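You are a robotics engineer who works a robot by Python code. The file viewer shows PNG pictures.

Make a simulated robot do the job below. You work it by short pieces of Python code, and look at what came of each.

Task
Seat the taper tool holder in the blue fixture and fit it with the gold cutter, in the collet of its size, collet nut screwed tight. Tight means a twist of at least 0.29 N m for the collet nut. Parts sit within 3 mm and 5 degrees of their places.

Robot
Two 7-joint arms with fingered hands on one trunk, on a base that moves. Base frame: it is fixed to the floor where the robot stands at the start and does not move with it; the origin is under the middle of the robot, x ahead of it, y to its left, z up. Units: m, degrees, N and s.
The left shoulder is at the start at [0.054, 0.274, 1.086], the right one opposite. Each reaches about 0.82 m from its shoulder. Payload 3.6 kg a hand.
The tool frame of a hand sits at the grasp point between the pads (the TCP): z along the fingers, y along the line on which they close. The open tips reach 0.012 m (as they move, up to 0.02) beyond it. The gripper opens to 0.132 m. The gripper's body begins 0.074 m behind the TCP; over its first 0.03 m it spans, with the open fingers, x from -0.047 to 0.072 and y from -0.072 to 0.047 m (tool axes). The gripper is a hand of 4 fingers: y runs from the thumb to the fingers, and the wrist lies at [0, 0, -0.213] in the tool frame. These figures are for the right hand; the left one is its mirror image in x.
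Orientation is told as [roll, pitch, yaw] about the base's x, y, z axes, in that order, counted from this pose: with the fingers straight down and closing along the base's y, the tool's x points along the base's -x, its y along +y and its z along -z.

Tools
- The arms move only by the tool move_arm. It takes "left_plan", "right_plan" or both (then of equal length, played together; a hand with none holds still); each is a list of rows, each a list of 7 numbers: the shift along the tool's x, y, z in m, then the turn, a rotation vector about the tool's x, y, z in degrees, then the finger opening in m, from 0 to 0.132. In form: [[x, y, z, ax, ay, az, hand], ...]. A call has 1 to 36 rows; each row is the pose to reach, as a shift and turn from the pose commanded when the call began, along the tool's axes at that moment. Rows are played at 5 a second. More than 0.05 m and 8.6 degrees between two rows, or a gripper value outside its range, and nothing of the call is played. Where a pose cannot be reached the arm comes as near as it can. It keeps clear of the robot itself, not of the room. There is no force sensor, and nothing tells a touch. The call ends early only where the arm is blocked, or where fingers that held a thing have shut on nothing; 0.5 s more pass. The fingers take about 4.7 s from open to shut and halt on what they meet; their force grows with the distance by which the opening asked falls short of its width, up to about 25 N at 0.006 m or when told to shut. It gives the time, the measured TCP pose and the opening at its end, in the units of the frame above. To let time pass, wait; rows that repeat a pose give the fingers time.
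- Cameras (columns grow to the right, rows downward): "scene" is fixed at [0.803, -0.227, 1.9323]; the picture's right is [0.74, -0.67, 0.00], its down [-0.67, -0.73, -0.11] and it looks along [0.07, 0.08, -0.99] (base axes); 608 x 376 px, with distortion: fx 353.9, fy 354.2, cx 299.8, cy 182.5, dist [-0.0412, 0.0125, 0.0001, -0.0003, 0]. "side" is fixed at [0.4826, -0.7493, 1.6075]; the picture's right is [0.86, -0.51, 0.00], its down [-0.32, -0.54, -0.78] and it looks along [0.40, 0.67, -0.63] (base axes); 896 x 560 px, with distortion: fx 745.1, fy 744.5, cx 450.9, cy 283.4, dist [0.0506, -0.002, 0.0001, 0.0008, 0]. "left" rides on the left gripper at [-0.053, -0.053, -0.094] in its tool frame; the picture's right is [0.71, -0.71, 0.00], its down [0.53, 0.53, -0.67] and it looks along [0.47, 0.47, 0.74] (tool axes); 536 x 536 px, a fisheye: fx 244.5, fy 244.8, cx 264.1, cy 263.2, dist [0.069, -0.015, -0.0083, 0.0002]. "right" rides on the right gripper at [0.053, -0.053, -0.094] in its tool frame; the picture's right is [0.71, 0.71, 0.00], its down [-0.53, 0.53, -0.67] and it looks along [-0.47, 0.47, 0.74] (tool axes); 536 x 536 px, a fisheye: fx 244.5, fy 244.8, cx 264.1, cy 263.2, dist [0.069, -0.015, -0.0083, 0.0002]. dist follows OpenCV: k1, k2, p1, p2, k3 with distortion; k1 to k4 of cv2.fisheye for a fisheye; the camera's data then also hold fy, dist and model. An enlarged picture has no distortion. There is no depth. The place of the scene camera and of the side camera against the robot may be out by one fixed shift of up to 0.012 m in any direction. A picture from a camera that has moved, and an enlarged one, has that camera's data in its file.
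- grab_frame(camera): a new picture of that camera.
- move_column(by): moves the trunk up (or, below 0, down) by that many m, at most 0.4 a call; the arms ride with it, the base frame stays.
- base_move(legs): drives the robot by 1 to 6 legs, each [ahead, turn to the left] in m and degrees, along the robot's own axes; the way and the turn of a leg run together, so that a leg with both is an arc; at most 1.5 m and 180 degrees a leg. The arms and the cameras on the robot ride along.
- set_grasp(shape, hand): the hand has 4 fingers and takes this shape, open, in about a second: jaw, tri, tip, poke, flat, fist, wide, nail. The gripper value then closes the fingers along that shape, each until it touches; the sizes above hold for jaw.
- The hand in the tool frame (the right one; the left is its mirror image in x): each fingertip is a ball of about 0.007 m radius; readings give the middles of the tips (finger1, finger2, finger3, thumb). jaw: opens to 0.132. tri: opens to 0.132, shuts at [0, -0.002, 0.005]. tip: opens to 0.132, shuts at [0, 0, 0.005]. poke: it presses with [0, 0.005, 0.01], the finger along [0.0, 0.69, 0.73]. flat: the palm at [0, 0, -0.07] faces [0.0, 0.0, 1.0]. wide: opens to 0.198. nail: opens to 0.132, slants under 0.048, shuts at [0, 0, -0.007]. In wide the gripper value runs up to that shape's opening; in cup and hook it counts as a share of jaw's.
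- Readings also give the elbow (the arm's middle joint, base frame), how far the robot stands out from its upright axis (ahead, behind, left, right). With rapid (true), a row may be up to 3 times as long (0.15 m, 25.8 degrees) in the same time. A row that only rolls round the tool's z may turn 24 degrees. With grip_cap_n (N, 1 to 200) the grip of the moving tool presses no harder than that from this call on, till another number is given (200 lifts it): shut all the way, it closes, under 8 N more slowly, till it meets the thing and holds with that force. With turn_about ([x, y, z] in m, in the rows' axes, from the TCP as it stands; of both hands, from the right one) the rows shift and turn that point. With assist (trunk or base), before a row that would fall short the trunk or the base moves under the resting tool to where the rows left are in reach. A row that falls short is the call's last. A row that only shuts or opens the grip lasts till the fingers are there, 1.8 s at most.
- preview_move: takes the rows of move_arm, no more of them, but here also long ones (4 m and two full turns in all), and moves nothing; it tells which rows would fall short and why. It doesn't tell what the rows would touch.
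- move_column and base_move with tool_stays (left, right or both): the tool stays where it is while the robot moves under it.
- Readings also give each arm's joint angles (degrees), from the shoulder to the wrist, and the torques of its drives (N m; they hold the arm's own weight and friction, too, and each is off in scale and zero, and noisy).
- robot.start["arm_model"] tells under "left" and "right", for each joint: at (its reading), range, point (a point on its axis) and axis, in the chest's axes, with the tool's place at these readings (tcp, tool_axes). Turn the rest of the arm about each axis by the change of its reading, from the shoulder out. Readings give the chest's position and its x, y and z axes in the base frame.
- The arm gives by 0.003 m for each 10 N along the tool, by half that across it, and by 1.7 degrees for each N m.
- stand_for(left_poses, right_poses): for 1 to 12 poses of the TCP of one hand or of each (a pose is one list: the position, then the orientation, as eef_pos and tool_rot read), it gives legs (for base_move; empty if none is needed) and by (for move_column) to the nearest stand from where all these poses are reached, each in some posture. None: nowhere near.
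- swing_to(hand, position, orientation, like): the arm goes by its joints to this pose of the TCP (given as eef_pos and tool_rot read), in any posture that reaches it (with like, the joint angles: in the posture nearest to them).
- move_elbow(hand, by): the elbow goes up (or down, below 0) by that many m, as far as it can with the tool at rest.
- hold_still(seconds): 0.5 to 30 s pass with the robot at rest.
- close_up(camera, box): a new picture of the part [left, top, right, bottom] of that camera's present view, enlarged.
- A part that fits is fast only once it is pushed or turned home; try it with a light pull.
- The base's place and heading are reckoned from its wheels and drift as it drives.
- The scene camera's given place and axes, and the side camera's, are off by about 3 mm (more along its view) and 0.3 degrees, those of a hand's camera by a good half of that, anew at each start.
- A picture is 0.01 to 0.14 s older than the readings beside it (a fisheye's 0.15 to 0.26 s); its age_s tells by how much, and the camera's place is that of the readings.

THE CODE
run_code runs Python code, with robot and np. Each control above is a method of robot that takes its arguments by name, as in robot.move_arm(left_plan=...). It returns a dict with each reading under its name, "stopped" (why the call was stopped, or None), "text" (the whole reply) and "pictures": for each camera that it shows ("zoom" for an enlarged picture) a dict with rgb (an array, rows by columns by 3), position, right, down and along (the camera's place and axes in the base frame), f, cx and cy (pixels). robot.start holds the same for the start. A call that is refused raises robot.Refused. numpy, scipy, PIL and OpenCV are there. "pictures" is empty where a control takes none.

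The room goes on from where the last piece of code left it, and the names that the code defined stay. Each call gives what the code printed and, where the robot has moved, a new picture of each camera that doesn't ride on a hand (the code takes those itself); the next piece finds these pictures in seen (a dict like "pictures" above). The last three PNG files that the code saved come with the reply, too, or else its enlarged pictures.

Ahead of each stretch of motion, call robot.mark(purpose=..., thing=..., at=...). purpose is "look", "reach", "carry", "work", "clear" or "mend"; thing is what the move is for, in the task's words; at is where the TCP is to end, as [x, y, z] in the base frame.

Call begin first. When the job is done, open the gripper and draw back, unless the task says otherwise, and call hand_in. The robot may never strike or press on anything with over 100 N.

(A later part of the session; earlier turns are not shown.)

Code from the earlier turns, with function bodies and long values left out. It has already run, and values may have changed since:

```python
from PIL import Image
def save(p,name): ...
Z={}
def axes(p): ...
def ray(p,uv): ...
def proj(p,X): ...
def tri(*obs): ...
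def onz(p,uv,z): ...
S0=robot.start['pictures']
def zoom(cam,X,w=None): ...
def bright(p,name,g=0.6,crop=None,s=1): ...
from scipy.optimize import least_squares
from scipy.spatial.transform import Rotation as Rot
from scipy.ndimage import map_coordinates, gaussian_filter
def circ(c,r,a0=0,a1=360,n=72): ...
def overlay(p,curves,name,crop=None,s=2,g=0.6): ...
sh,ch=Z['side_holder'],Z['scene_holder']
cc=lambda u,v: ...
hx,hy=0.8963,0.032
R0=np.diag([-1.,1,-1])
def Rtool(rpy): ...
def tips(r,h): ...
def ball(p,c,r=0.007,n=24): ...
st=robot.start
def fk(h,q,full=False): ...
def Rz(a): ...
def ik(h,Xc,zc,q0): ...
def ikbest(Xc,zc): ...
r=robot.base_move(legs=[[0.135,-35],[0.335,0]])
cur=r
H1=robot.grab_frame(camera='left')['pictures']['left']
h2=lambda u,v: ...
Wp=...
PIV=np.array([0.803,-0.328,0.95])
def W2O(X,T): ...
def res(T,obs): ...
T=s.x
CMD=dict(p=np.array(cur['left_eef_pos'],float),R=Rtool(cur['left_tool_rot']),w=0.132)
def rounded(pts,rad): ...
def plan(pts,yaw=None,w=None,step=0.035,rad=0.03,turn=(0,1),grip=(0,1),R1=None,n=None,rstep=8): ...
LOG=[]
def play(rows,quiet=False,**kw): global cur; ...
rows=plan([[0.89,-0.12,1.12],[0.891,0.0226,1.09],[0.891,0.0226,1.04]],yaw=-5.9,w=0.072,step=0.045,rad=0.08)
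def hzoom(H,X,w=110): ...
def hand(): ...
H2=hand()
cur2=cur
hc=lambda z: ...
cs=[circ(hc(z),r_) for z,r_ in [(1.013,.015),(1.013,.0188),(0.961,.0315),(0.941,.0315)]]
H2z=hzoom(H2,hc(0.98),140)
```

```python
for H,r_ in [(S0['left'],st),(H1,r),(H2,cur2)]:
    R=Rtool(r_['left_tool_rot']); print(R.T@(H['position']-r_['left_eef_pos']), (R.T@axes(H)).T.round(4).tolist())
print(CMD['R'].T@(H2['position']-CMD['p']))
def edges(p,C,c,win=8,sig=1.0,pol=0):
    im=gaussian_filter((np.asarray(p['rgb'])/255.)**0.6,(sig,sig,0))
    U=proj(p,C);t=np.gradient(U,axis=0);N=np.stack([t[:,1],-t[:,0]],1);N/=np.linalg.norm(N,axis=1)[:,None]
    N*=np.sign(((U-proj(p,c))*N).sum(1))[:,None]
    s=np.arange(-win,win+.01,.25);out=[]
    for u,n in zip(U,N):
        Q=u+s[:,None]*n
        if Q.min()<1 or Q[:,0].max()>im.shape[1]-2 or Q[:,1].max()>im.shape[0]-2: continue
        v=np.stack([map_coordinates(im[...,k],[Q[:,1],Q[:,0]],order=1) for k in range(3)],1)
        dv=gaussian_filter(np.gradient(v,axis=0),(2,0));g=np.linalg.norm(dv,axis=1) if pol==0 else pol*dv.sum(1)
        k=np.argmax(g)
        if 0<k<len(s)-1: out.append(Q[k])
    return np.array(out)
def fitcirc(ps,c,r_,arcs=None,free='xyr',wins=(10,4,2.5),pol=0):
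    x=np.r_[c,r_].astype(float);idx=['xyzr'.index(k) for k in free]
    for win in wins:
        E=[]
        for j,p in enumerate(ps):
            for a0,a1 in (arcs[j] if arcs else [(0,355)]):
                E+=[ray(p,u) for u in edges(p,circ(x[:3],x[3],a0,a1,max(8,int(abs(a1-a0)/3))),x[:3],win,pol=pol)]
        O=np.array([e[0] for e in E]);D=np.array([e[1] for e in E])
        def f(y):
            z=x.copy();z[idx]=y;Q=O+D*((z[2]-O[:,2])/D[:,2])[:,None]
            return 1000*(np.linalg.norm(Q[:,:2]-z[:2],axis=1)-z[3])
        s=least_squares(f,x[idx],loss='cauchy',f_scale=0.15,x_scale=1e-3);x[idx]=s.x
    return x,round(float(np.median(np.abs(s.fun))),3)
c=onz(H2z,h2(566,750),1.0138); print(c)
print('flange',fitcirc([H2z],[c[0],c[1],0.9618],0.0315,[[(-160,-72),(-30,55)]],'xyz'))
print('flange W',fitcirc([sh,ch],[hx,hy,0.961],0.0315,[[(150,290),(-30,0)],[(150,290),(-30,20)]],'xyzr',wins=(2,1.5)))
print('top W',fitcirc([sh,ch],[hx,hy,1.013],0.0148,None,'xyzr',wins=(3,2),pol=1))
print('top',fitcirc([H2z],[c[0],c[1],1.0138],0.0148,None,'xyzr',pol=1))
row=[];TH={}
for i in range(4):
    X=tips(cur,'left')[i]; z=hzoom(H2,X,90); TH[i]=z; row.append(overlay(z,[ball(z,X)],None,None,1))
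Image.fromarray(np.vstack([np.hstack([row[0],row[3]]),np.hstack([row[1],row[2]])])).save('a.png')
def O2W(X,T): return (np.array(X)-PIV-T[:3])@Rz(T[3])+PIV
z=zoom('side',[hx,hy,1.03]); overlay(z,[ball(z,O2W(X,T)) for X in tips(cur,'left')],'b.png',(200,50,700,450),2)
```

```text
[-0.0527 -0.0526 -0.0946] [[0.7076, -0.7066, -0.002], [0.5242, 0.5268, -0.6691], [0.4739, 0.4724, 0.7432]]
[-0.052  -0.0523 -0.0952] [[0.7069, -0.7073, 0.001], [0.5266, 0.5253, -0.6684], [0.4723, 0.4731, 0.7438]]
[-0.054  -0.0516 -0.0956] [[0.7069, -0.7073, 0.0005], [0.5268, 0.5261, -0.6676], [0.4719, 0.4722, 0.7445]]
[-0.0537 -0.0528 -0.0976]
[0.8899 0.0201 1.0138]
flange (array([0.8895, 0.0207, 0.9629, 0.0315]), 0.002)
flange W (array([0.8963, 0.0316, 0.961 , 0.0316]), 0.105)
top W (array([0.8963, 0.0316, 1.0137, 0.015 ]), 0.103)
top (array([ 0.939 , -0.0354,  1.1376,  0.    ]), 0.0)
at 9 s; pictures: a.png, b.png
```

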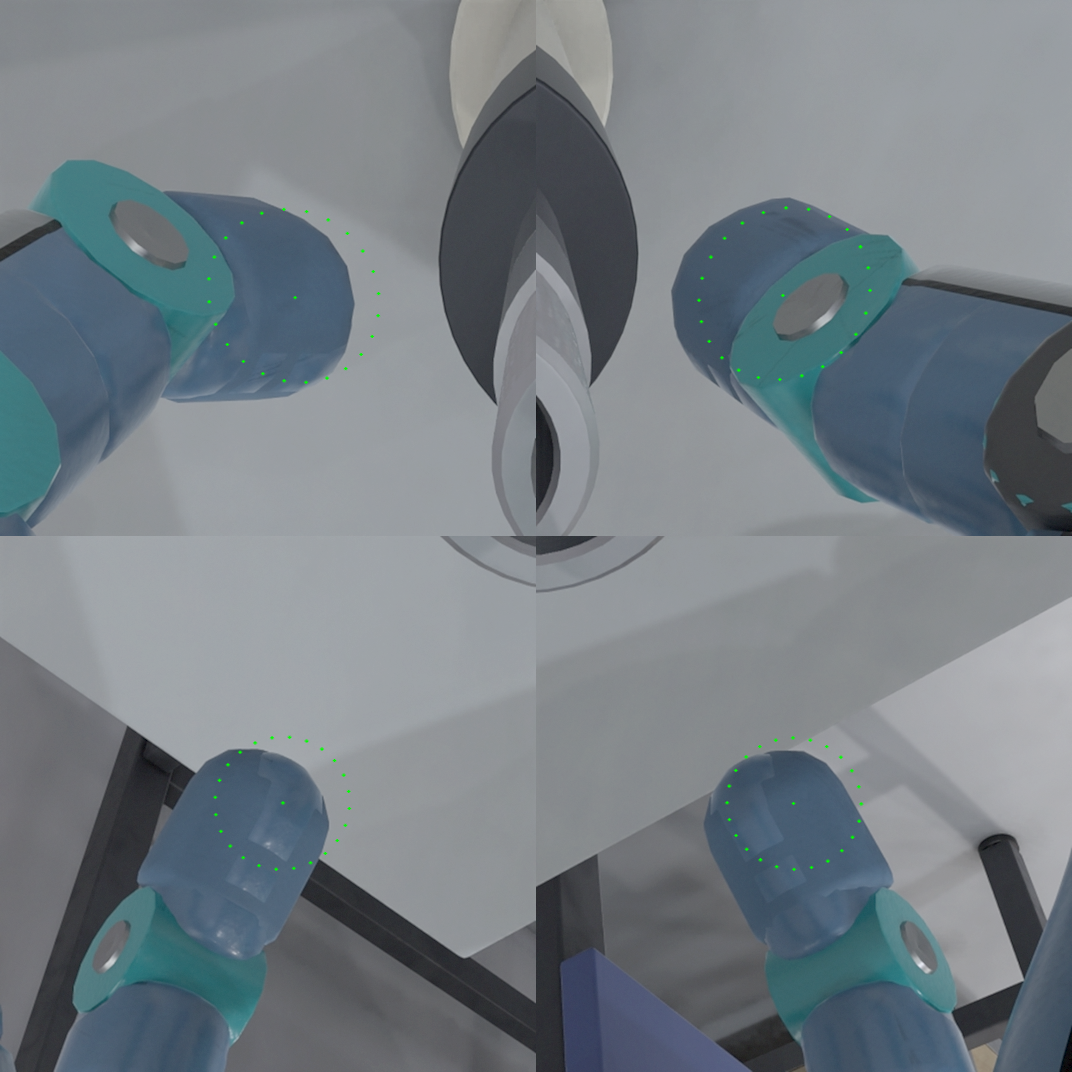

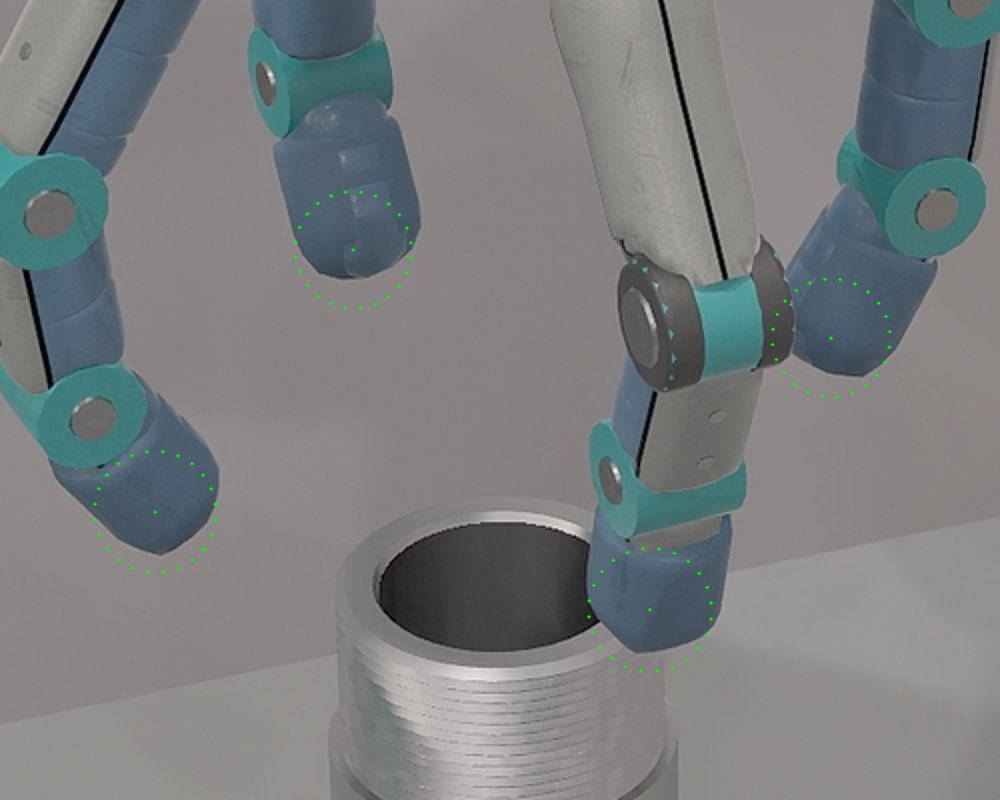

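```python
CT=np.array([-0.0525,-0.0530,-0.095])
def tcp_cam(H): return H['position']-CMD['R']@CT
t_=tcp_cam(H2); d=np.array([0.8895,0.0207,0.9629+0.027])-t_; print(t_,d)
goal=CMD['p']+d
robot.mark(purpose='reach',thing='taper tool holder',at=goal.tolist())
rows=plan([[goal[0],goal[1],1.015],goal],w=0.054,step=0.015,rad=0.01)
rows+=[rows[-1][:6]+[0.030]]*2
play(rows)
H3=hand(); H3z=hzoom(H3,hc(0.98),190); bright(H3z,'a.png',0.7,None,2); bright(zoom('side',[hx,hy,0.98]),'b.png',0.8)
```

```text
[0.8922 0.0227 1.0426] [-0.0027 -0.002  -0.0527]
t 11.1 stopped None cmd [0.8883 0.0206 0.9873] [ 0.   0.  -5.9] meas [0.8873, 0.0195, 0.9888] [-0.1, 0.3, -6.2] w 0.0406
  q [102.3, 132.4, -84.3, 129.7, -67.4, 97.3, -40.1] tau [2.66, -0.51, 6.33, -0.91, 0.11, 0.43, -0.03]
  tips [[-0.0251, -0.0003, 0.004], [0.0001, 0.0231, 0.0019], [0.0226, -0.0003, 0.0034], [0.0, -0.0247, 0.0037]] elbow [0.7057, 0.2406, 1.1554] chest [0.4148, -0.2437, 1.058] base [0.4023, -0.2329, -37.1]
at 11 s; pictures: scene, side, a.png, b.png
```

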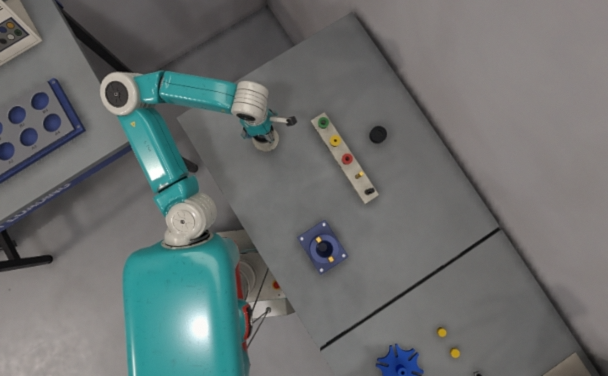

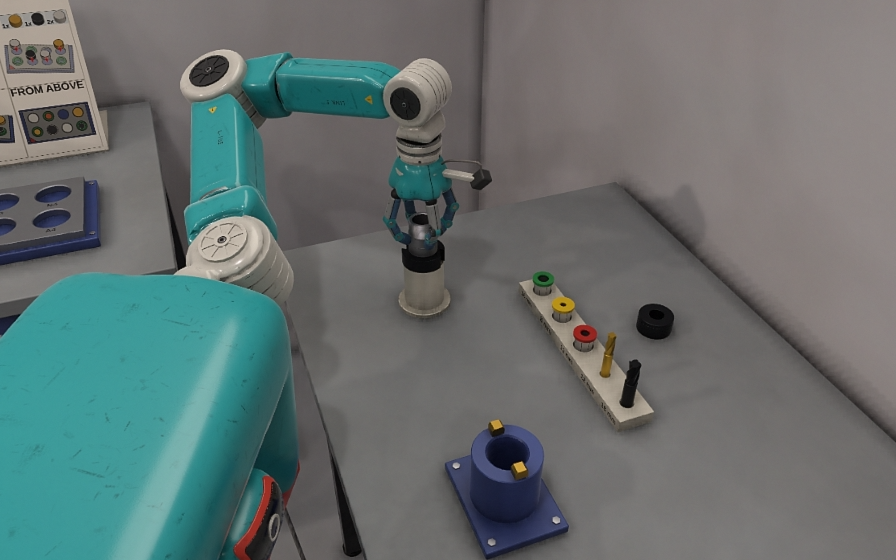

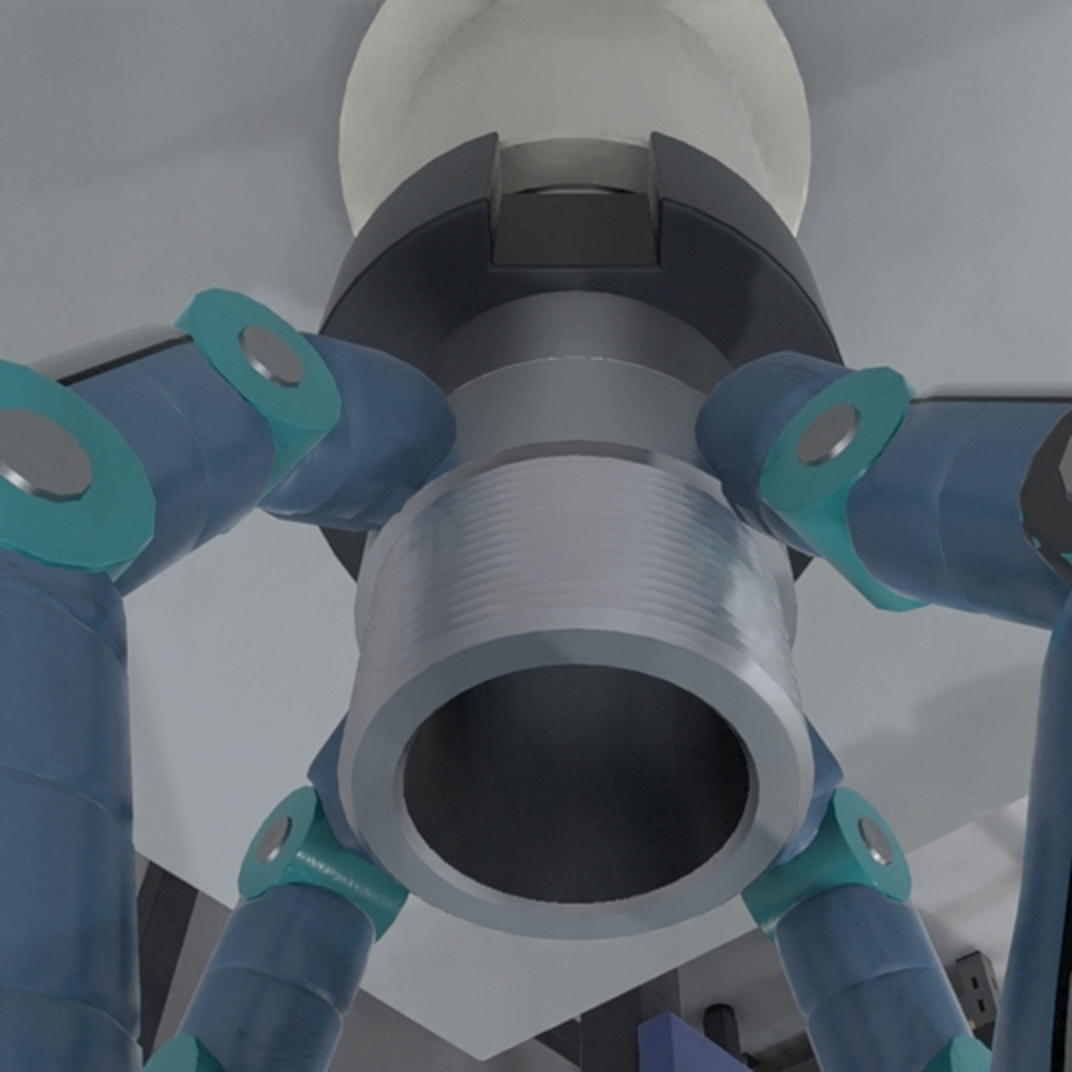

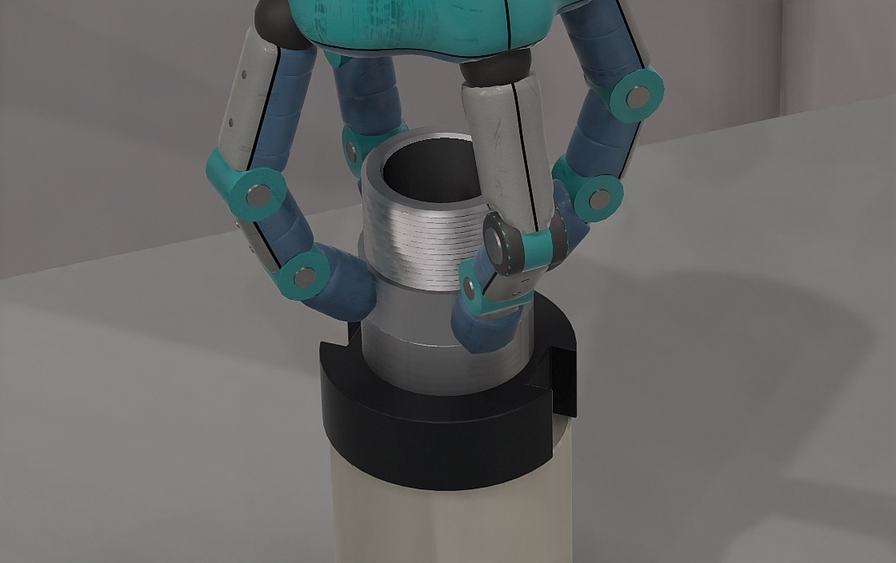

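```python
cur3=cur
robot.mark(purpose='carry',thing='taper tool holder',at=[0.790,-0.336,0.992])
rows=plan([CMD['p']+[0,0,0.108]],step=0.016)
print(len(rows),robot.preview_move(left_plan=rows)['text'])
play(rows)
H4=hand(); H4z=hzoom(H4,hc(0.98+0.108),190); bright(H4z,'a.png',0.7,None,2); S4=zoom('side',[hx,hy,1.03],240); bright(S4,'b.png',0.8)
```

```text
9 every row is in reach
left fingertips at the last pose, as now bent (base frame): [[0.912, 0.019, 1.093], [0.889, 0.044, 1.094], [0.864, 0.024, 1.094], [0.884, -0.004, 1.093]]
t 14.1 stopped None cmd [0.8883 0.0206 1.0953] [ 0.   0.  -5.9] meas [0.8874, 0.0212, 1.0966] [0.0, 0.2, -6.2] w 0.0408
  q [93.3, 126.3, -57.4, 116.1, -55.9, 113.6, -38.7] tau [5.85, 1.72, 8.33, -2.78, 0.26, -0.12, -0.04]
  tips [[-0.0251, -0.0003, 0.004], [0.0, 0.0222, 0.0044], [0.0233, 0.0, 0.0039], [0.0, -0.0247, 0.0037]] elbow [0.7283, 0.2223, 1.1814] chest [0.415, -0.2421, 1.0585] base [0.4023, -0.2329, -37.1]
at 14 s; pictures: scene, side, a.png, b.png
```

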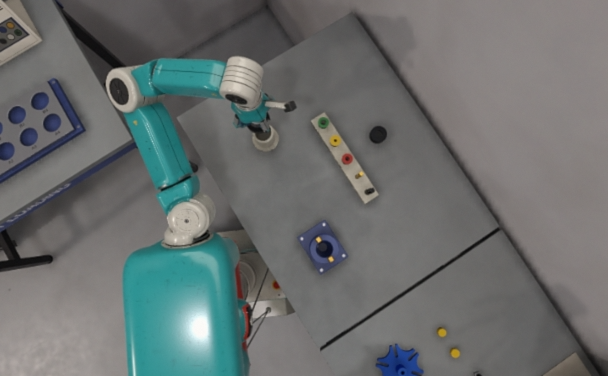

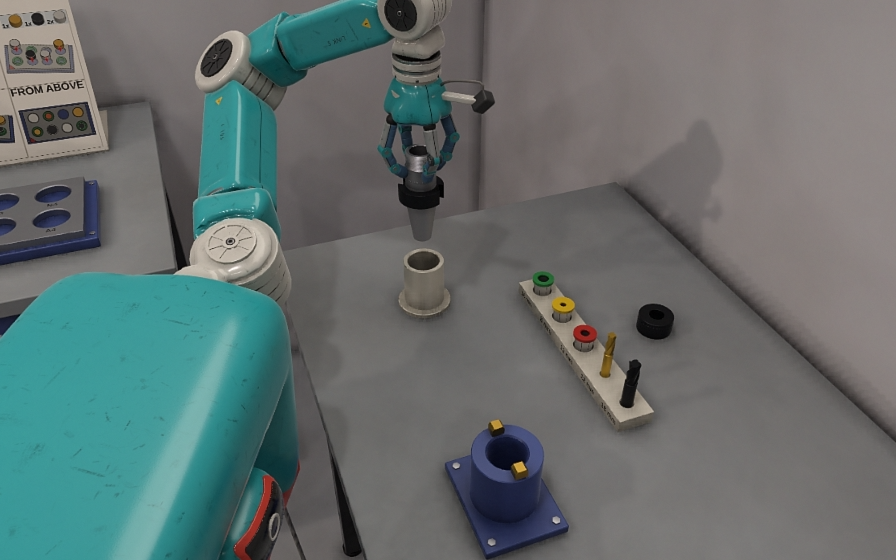

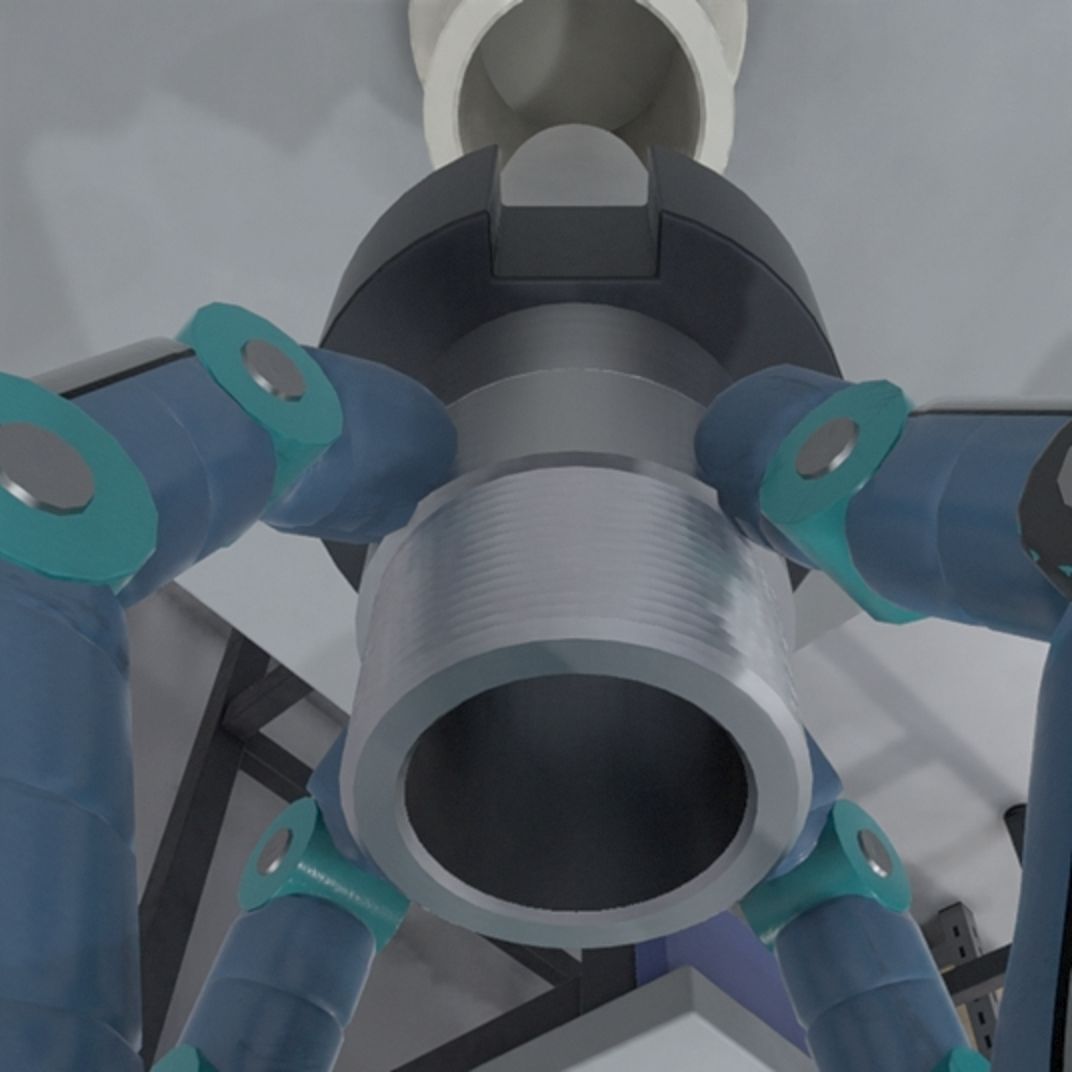

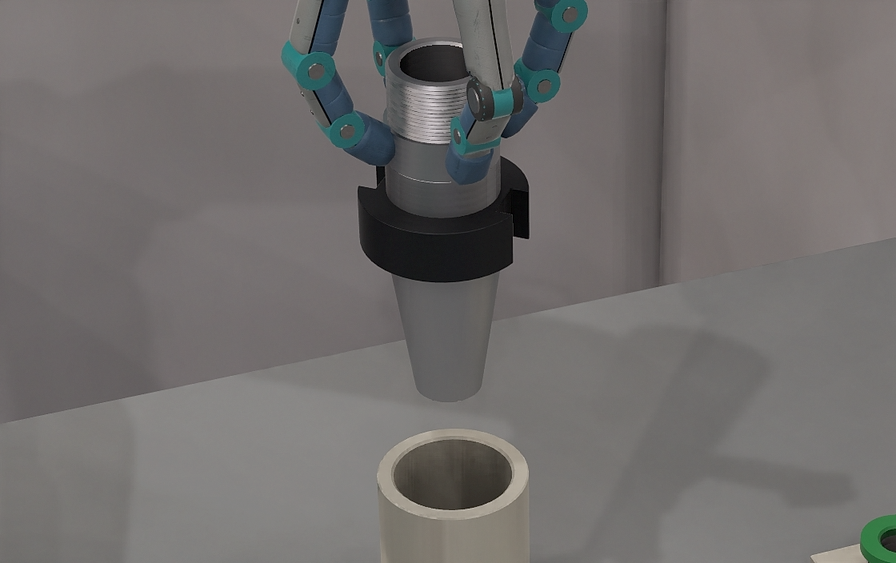

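```python
rows=plan([[0.86,-0.17,1.097],[0.7897,-0.3356,1.097],[0.7897,-0.3356,1.035]],yaw=-55.9,step=0.032,rad=[0.1,0.025],turn=(0,0.85))
pv=robot.preview_move(left_plan=rows)['text'];print(len(rows),pv)
if pv.startswith('every'):
    play(rows)
    H5=hand();cur5=cur; H5z=hzoom(H5,[0.79,-0.3356,0.98],170); bright(H5z,'a.png',0.7,None,2); S5=zoom('side',[0.803,-0.328,0.985],220); bright(S5,'b.png',0.7)
```

```text
18 every row is in reach
left fingertips at the last pose, as now bent (base frame): [[0.803, -0.356, 1.033], [0.808, -0.322, 1.033], [0.776, -0.316, 1.033], [0.768, -0.349, 1.033]]
t 18.4 stopped None cmd [ 0.7897 -0.3356  1.035 ] [  0.    0.  -55.9] meas [0.7876, -0.3367, 1.0356] [0.2, -0.2, -55.9] w 0.0408
  q [106.3, 58.2, -65.1, 113.7, -64.0, 98.5, -26.6] tau [16.13, 4.31, 9.48, -2.39, 0.18, -0.11, 0.0]
  tips [[-0.0251, -0.0003, 0.004], [0.0, 0.0222, 0.0044], [0.0233, 0.0, 0.0039], [0.0, -0.0247, 0.0037]] elbow [0.9014, -0.0758, 1.1971] chest [0.4156, -0.2425, 1.0579] base [0.4023, -0.2329, -37.1]
at 18 s; pictures: scene, side, a.png, b.png
```

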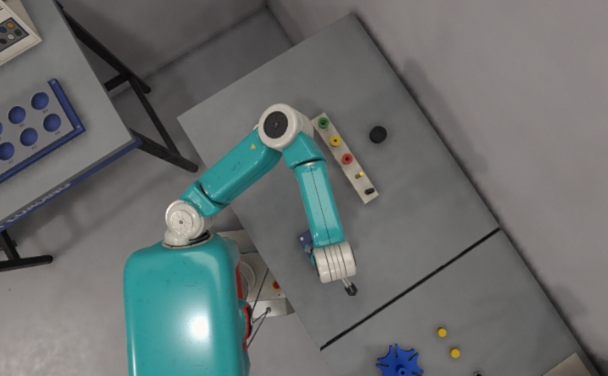

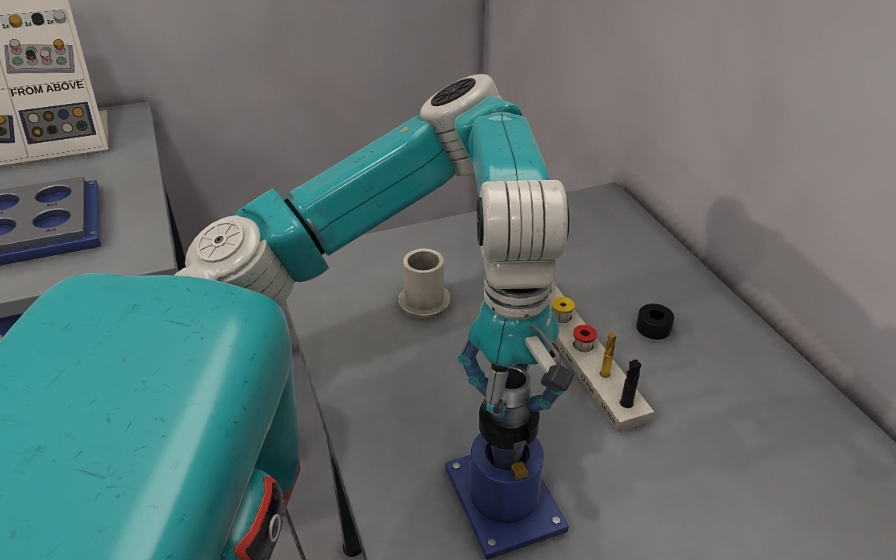

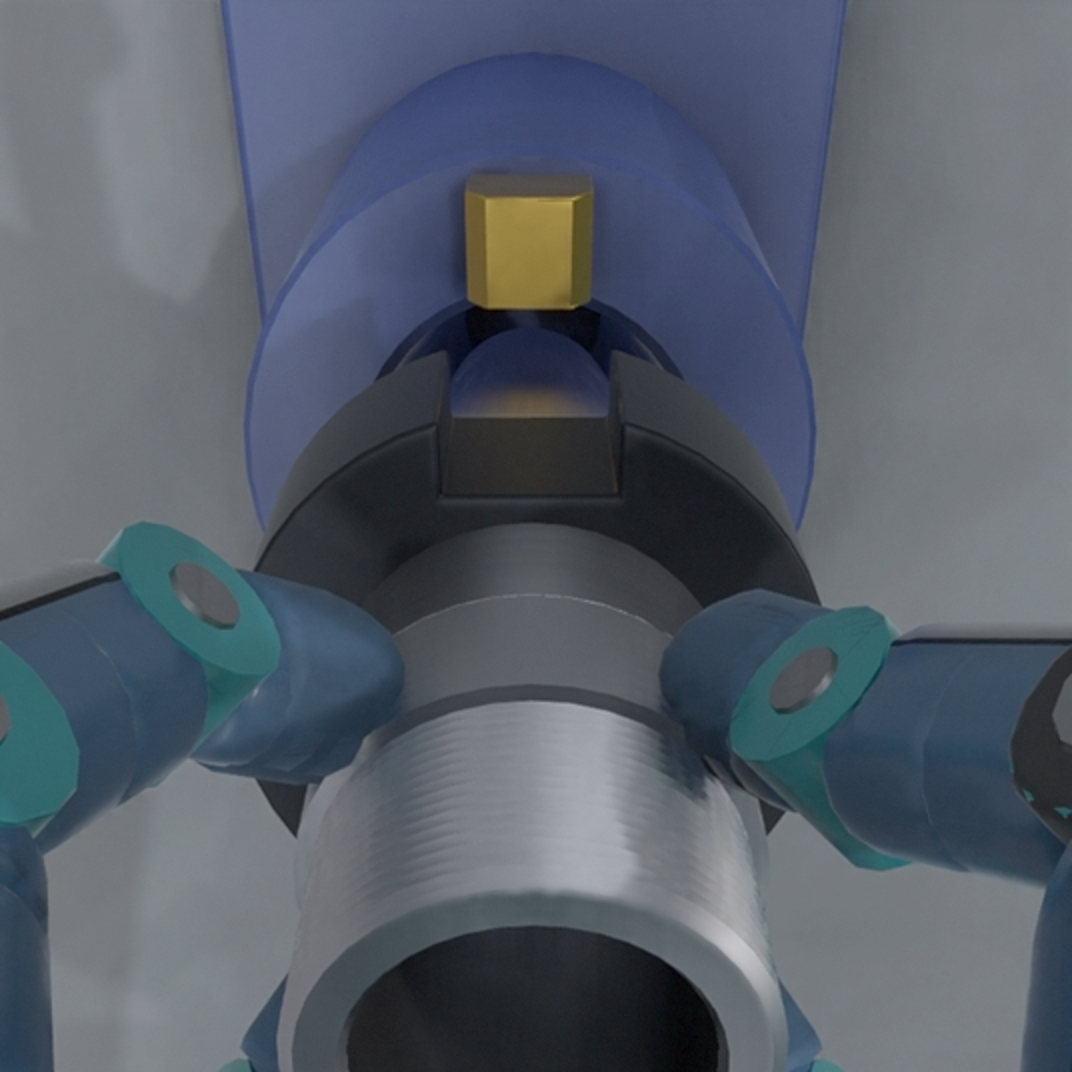

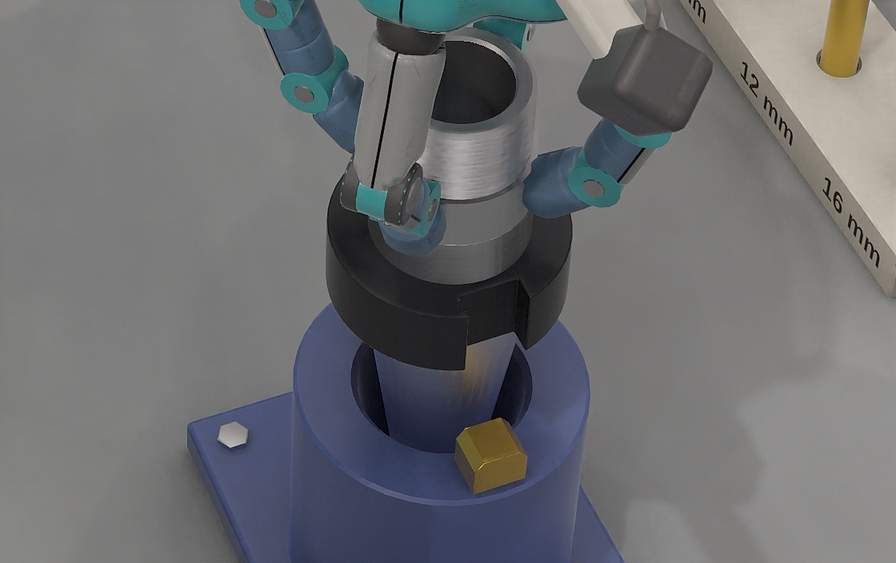

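```python
def pnp(p,obj,uv,x0,full=False):
    obj=np.array(obj,float);uv=np.array(uv,float)
    def f(x):
        R=Rot.from_euler('xyz',[x[4],x[5],0],degrees=True).as_matrix()@Rz(x[3]) if full else Rz(x[3])
        return (proj(p,obj@R.T+x[:3])-uv).ravel()
    s=least_squares(f,list(x0)+([0,0] if full else []),x_scale=[1e-3]*3+[1]*(3 if full else 1));return s.x,np.abs(s.fun).max()
print('fix bore W',fitcirc([Z['side_fix'],Z['scene_fix']],[0.803,-0.328,0.944],0.0245,[[(-70,50),(110,200)]]*2,'xyzr',wins=(4,2)))
fw=fitcirc([Z['side_fix'],Z['scene_fix']],[0.803,-0.328,0.943],0.040,[[(-30,50),(110,140)],[(-70,50),(110,230)]],'xyzr',wins=(4,2));print('fix outer W',fw)
fl=fitcirc([H4z],[0.8885,0.0207,0.9629+0.108],0.0315,[[(-105,-72),(-30,3)]],'xy');print('flange',fl, CMD['R'].T@Rz(-50)@(fl[0][:3]-H4['position']))
tp=fitcirc([H4z],onz(H4z,h2(578,790),1.1235),0.015,[[(0,355)]],'xyz',wins=(6,3),pol=0);print('top',tp, CMD['R'].T@Rz(-50)@(tp[0][:3]-H4['position']))
hol=H5['position']+axes(H5)@axes(H4).T@(fl[0][:3]-H4['position']);print('flange now',hol)
print('key2 now',onz(H5z,h2(529,253),0.958),'pred',W2O(Wp['key2'],T))
print('fix outer',fitcirc([H5z],[0.79,-0.3356,0.944],0.040,[[(-190,-150),(-50,-10)]],'xyz'),fitcirc([H5z],[0.79,-0.3356,0.944],0.040,[[(-190,-150),(-50,-10)]],'xy'))
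print('tcp',tcp_cam(H5))
zf=0.961+1.035-0.9873-0.001
print('side slot',(onz(S5,(466,316),zf)+onz(S5,(530,296),zf))/2, np.array([0.803,-0.328,0])+Rz(-99.8)@[0.0303,0,0])
overlay(H5z,[circ([hol[0],hol[1],z],r_) for z,r_ in [(0.944,0.04),(0.945,0.0245),(hol[2],0.0315),(hol[2]-0.02,0.0315),(0.871,0.04)]],'a.png')
```

```text
fix bore W (array([ 0.8028, -0.3278,  0.945 ,  0.0244]), 0.106)
fix outer W (array([ 0.8028, -0.3276,  0.945 ,  0.039 ]), 0.103)
flange (array([0.8888, 0.0209, 1.0709, 0.0315]), 0.024) [0.0517 0.0524 0.1216]
top (array([0.8921, 0.0167, 1.1254, 0.015 ]), 0.131) [0.048  0.0486 0.0671]
flange now [ 0.7903 -0.3373  1.0091]
key2 now [ 0.7849 -0.3683  0.958 ] pred [ 0.785  -0.3657  0.9579]
fix outer (array([ 0.7907, -0.3366,  0.943 ,  0.04  ]), 0.046) (array([ 0.791 , -0.3376,  0.944 ,  0.04  ]), 0.096)
tcp [ 0.7897 -0.3361  1.0357]
side slot [ 0.7979 -0.3565  1.0077] [ 0.7978 -0.3579  0.    ]
at 18 s; pictures: a.png
```

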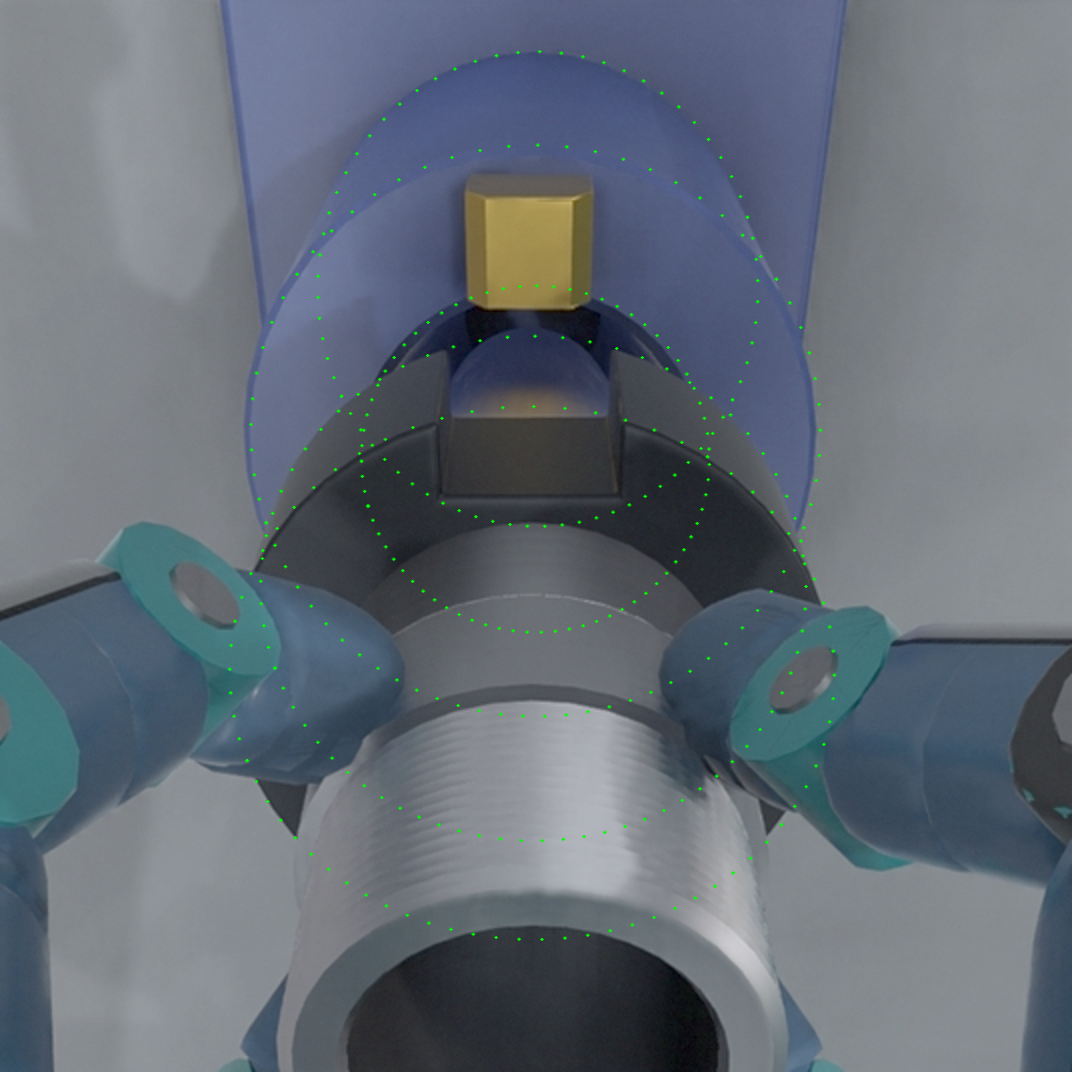

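```python
goal=CMD['p']+[0.0005,0,-0.0435]
rows=plan([[goal[0],goal[1],1.02],goal],step=0.007,rad=0.005)
play(rows)
H6=hand();H6z=hzoom(H6,[0.79,-0.3356,0.96],190); bright(H6z,'a.png',0.7,None,2); S6=zoom('side',[0.803,-0.328,0.97]); bright(S6,'b.png',0.6); print(tcp_cam(H6))
```

```text
t 20.7 stopped None cmd [ 0.7902 -0.3356  0.9915] [  0.    0.  -55.9] meas [0.7895, -0.3369, 0.9938] [0.1, -0.1, -55.9] w 0.0413
  q [101.7, 58.0, -67.0, 117.6, -68.7, 94.7, -25.4] tau [15.0, 4.13, 8.08, -1.18, 0.44, 0.33, -0.04]
  tips [[-0.0251, -0.0003, 0.004], [0.0, 0.0222, 0.0044], [0.0233, 0.0, 0.0039], [-0.0004, -0.0241, 0.0037]] elbow [0.9072, -0.0758, 1.1745] chest [0.4154, -0.2426, 1.0578] base [0.4023, -0.2329, -37.1]
[ 0.79   -0.3354  0.9949]
at 21 s; pictures: scene, side, a.png, b.png
```

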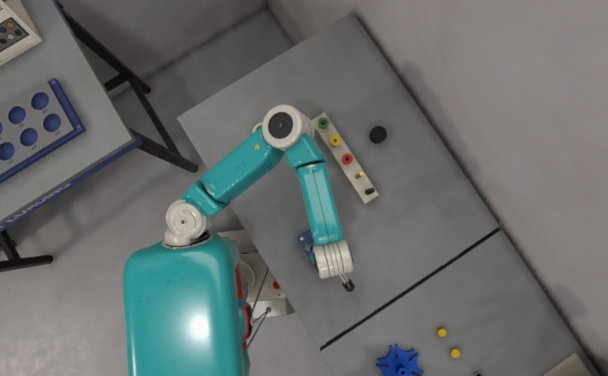

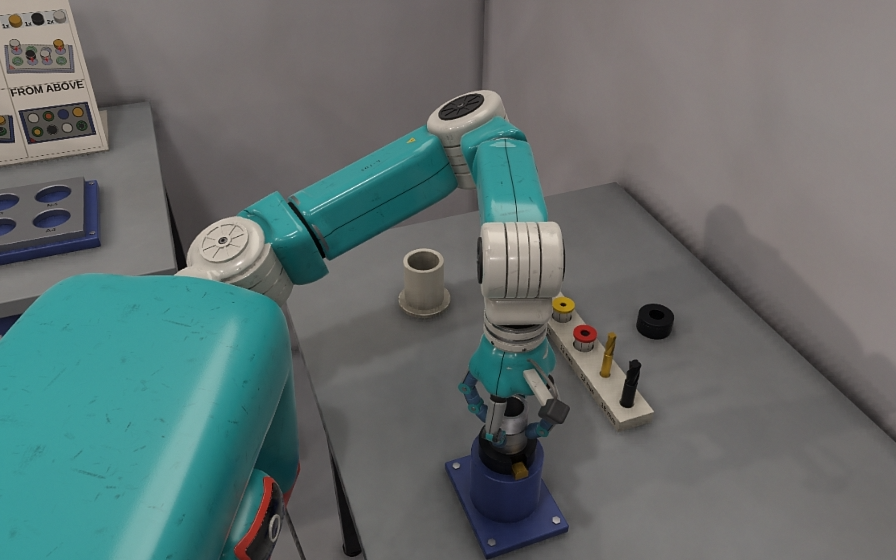

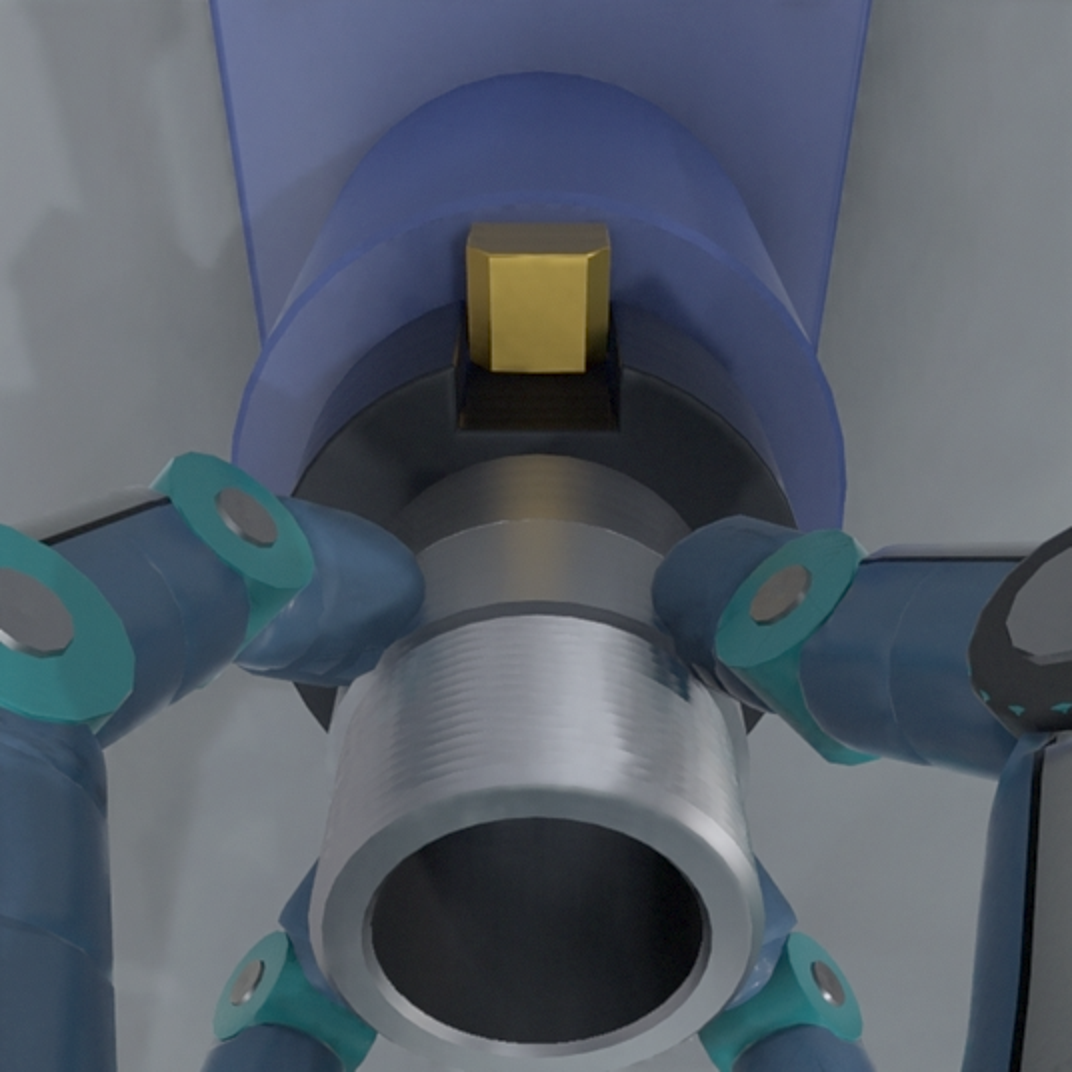

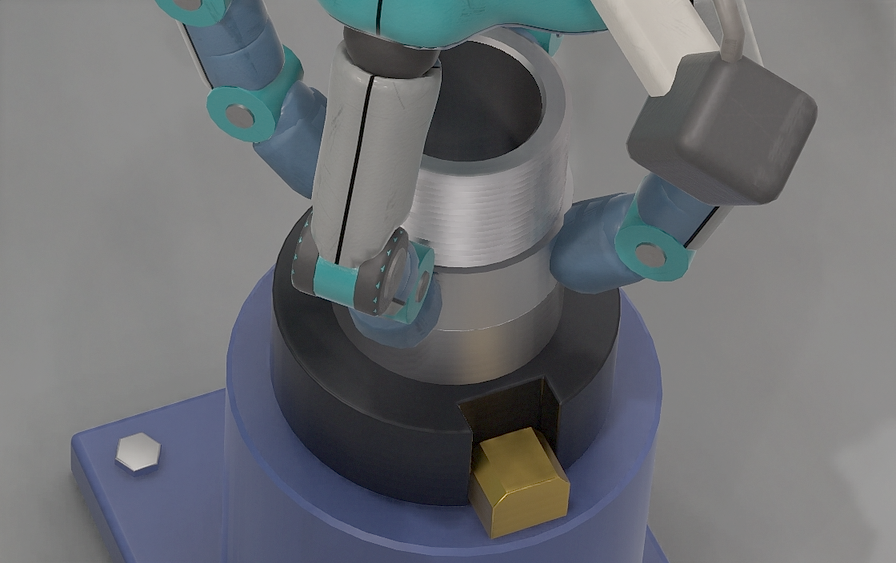

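```python
fx,fy=0.8028,-0.3277
print(fitcirc([S6],[fx,fy,0.9465],0.0316,[[(-180,-120)]],'z',wins=(12,5,3)))
print(fitcirc([S6],[fx,fy,1.019],0.015,[[(-130,40)]],'z',wins=(12,5,3)))
overlay(S6,[circ([fx,fy,z],r_) for z,r_ in [(0.945,0.039),(0.945,0.0316),(0.965,0.0316),(1.0177,0.015)]],'a.png',(200,0,700,563),2)
```

```text
(array([ 0.8028, -0.3277,  0.9461,  0.0316]), 0.001)
(array([ 0.8028, -0.3277,  1.0196,  0.015 ]), 0.096)
at 21 s; pictures: a.png
```

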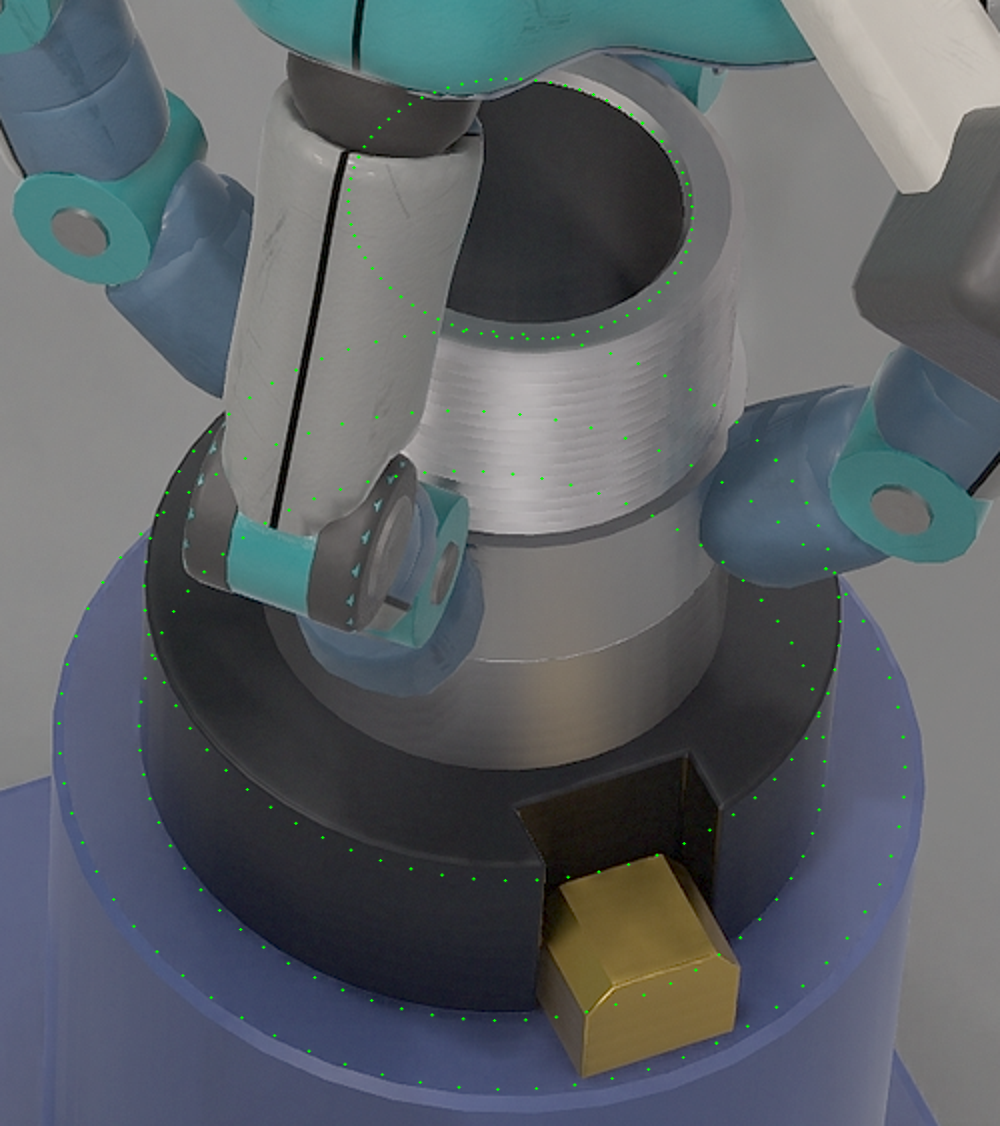

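```python
FIXCMD=CMD['p'].copy()
overlay(S6,[ball(S6,X-np.array(cur['left_eef_pos'])+[fx,fy,0.9945]) for X in tips(cur,'left')],'c.png',(200,0,700,563),2)
robot.mark(purpose='clear',thing='taper tool holder',at=[0.790,-0.3356,1.05])
play([[0,0,0,0,0,0,0.056]],True)
robot.mark(purpose='reach',thing='red 12 mm collet',at=[1.021,-0.1984,0.904])
rows=plan([[0.7902,-0.3356,1.075],[1.021,-0.1984,1.02],[1.021,-0.1984,0.932]],step=0.035,rad=[0.04,0.05])
pv=robot.preview_move(left_plan=rows)['text'];print(len(rows),pv)
if pv.startswith('every'):
    play(rows)
    H7=hand();cur7=cur; H7z=hzoom(H7,[1.0214,-0.1984,0.903],100); overlay(H7z,[circ([1.0214,-0.1984,0.904],0.0165)],'a.png',None,2,0.8); S7=zoom('side',[1.0316,-0.1851,0.915],200); bright(S7,'b.png',0.8);print(tcp_cam(H7))
```

```text
t 22.1 stopped None cmd [ 0.7902 -0.3356  0.9915] [  0.    0.  -55.9] meas [0.7877, -0.3358, 0.9935] [0.1, -0.1, -55.9] w 0.0556
  q [101.6, 58.0, -67.0, 117.8, -68.7, 94.6, -25.3] tau [12.86, 3.78, 6.42, -0.35, 0.15, -0.19, 0.01]
16 every row is in reach
left fingertips at the last pose, as now bent (base frame): [[1.039, -0.226, 0.929], [1.048, -0.179, 0.929], [1.001, -0.17, 0.929], [0.992, -0.217, 0.929]]
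t 25.9 stopped None cmd [ 1.021  -0.1984  0.932 ] [  0.    0.  -55.9] meas [1.0182, -0.1972, 0.9342] [0.1, -0.1, -55.9] w 0.0559
  q [82.8, 82.1, -68.9, 97.8, -79.0, 91.9, -74.2] tau [12.65, 5.44, 7.07, 0.23, 0.27, -0.05, -0.02]
  tips [[-0.0344, -0.0005, 0.0046], [0.0003, 0.034, 0.0056], [0.0343, 0.0, 0.0055], [0.0007, -0.034, 0.0047]] elbow [0.9009, 0.0679, 1.1346] chest [0.4151, -0.243, 1.0576] base [0.4023, -0.2329, -37.1]
[ 1.0192 -0.1983  0.933 ]
at 26 s; pictures: scene, side, c.png, a.png, b.png
```

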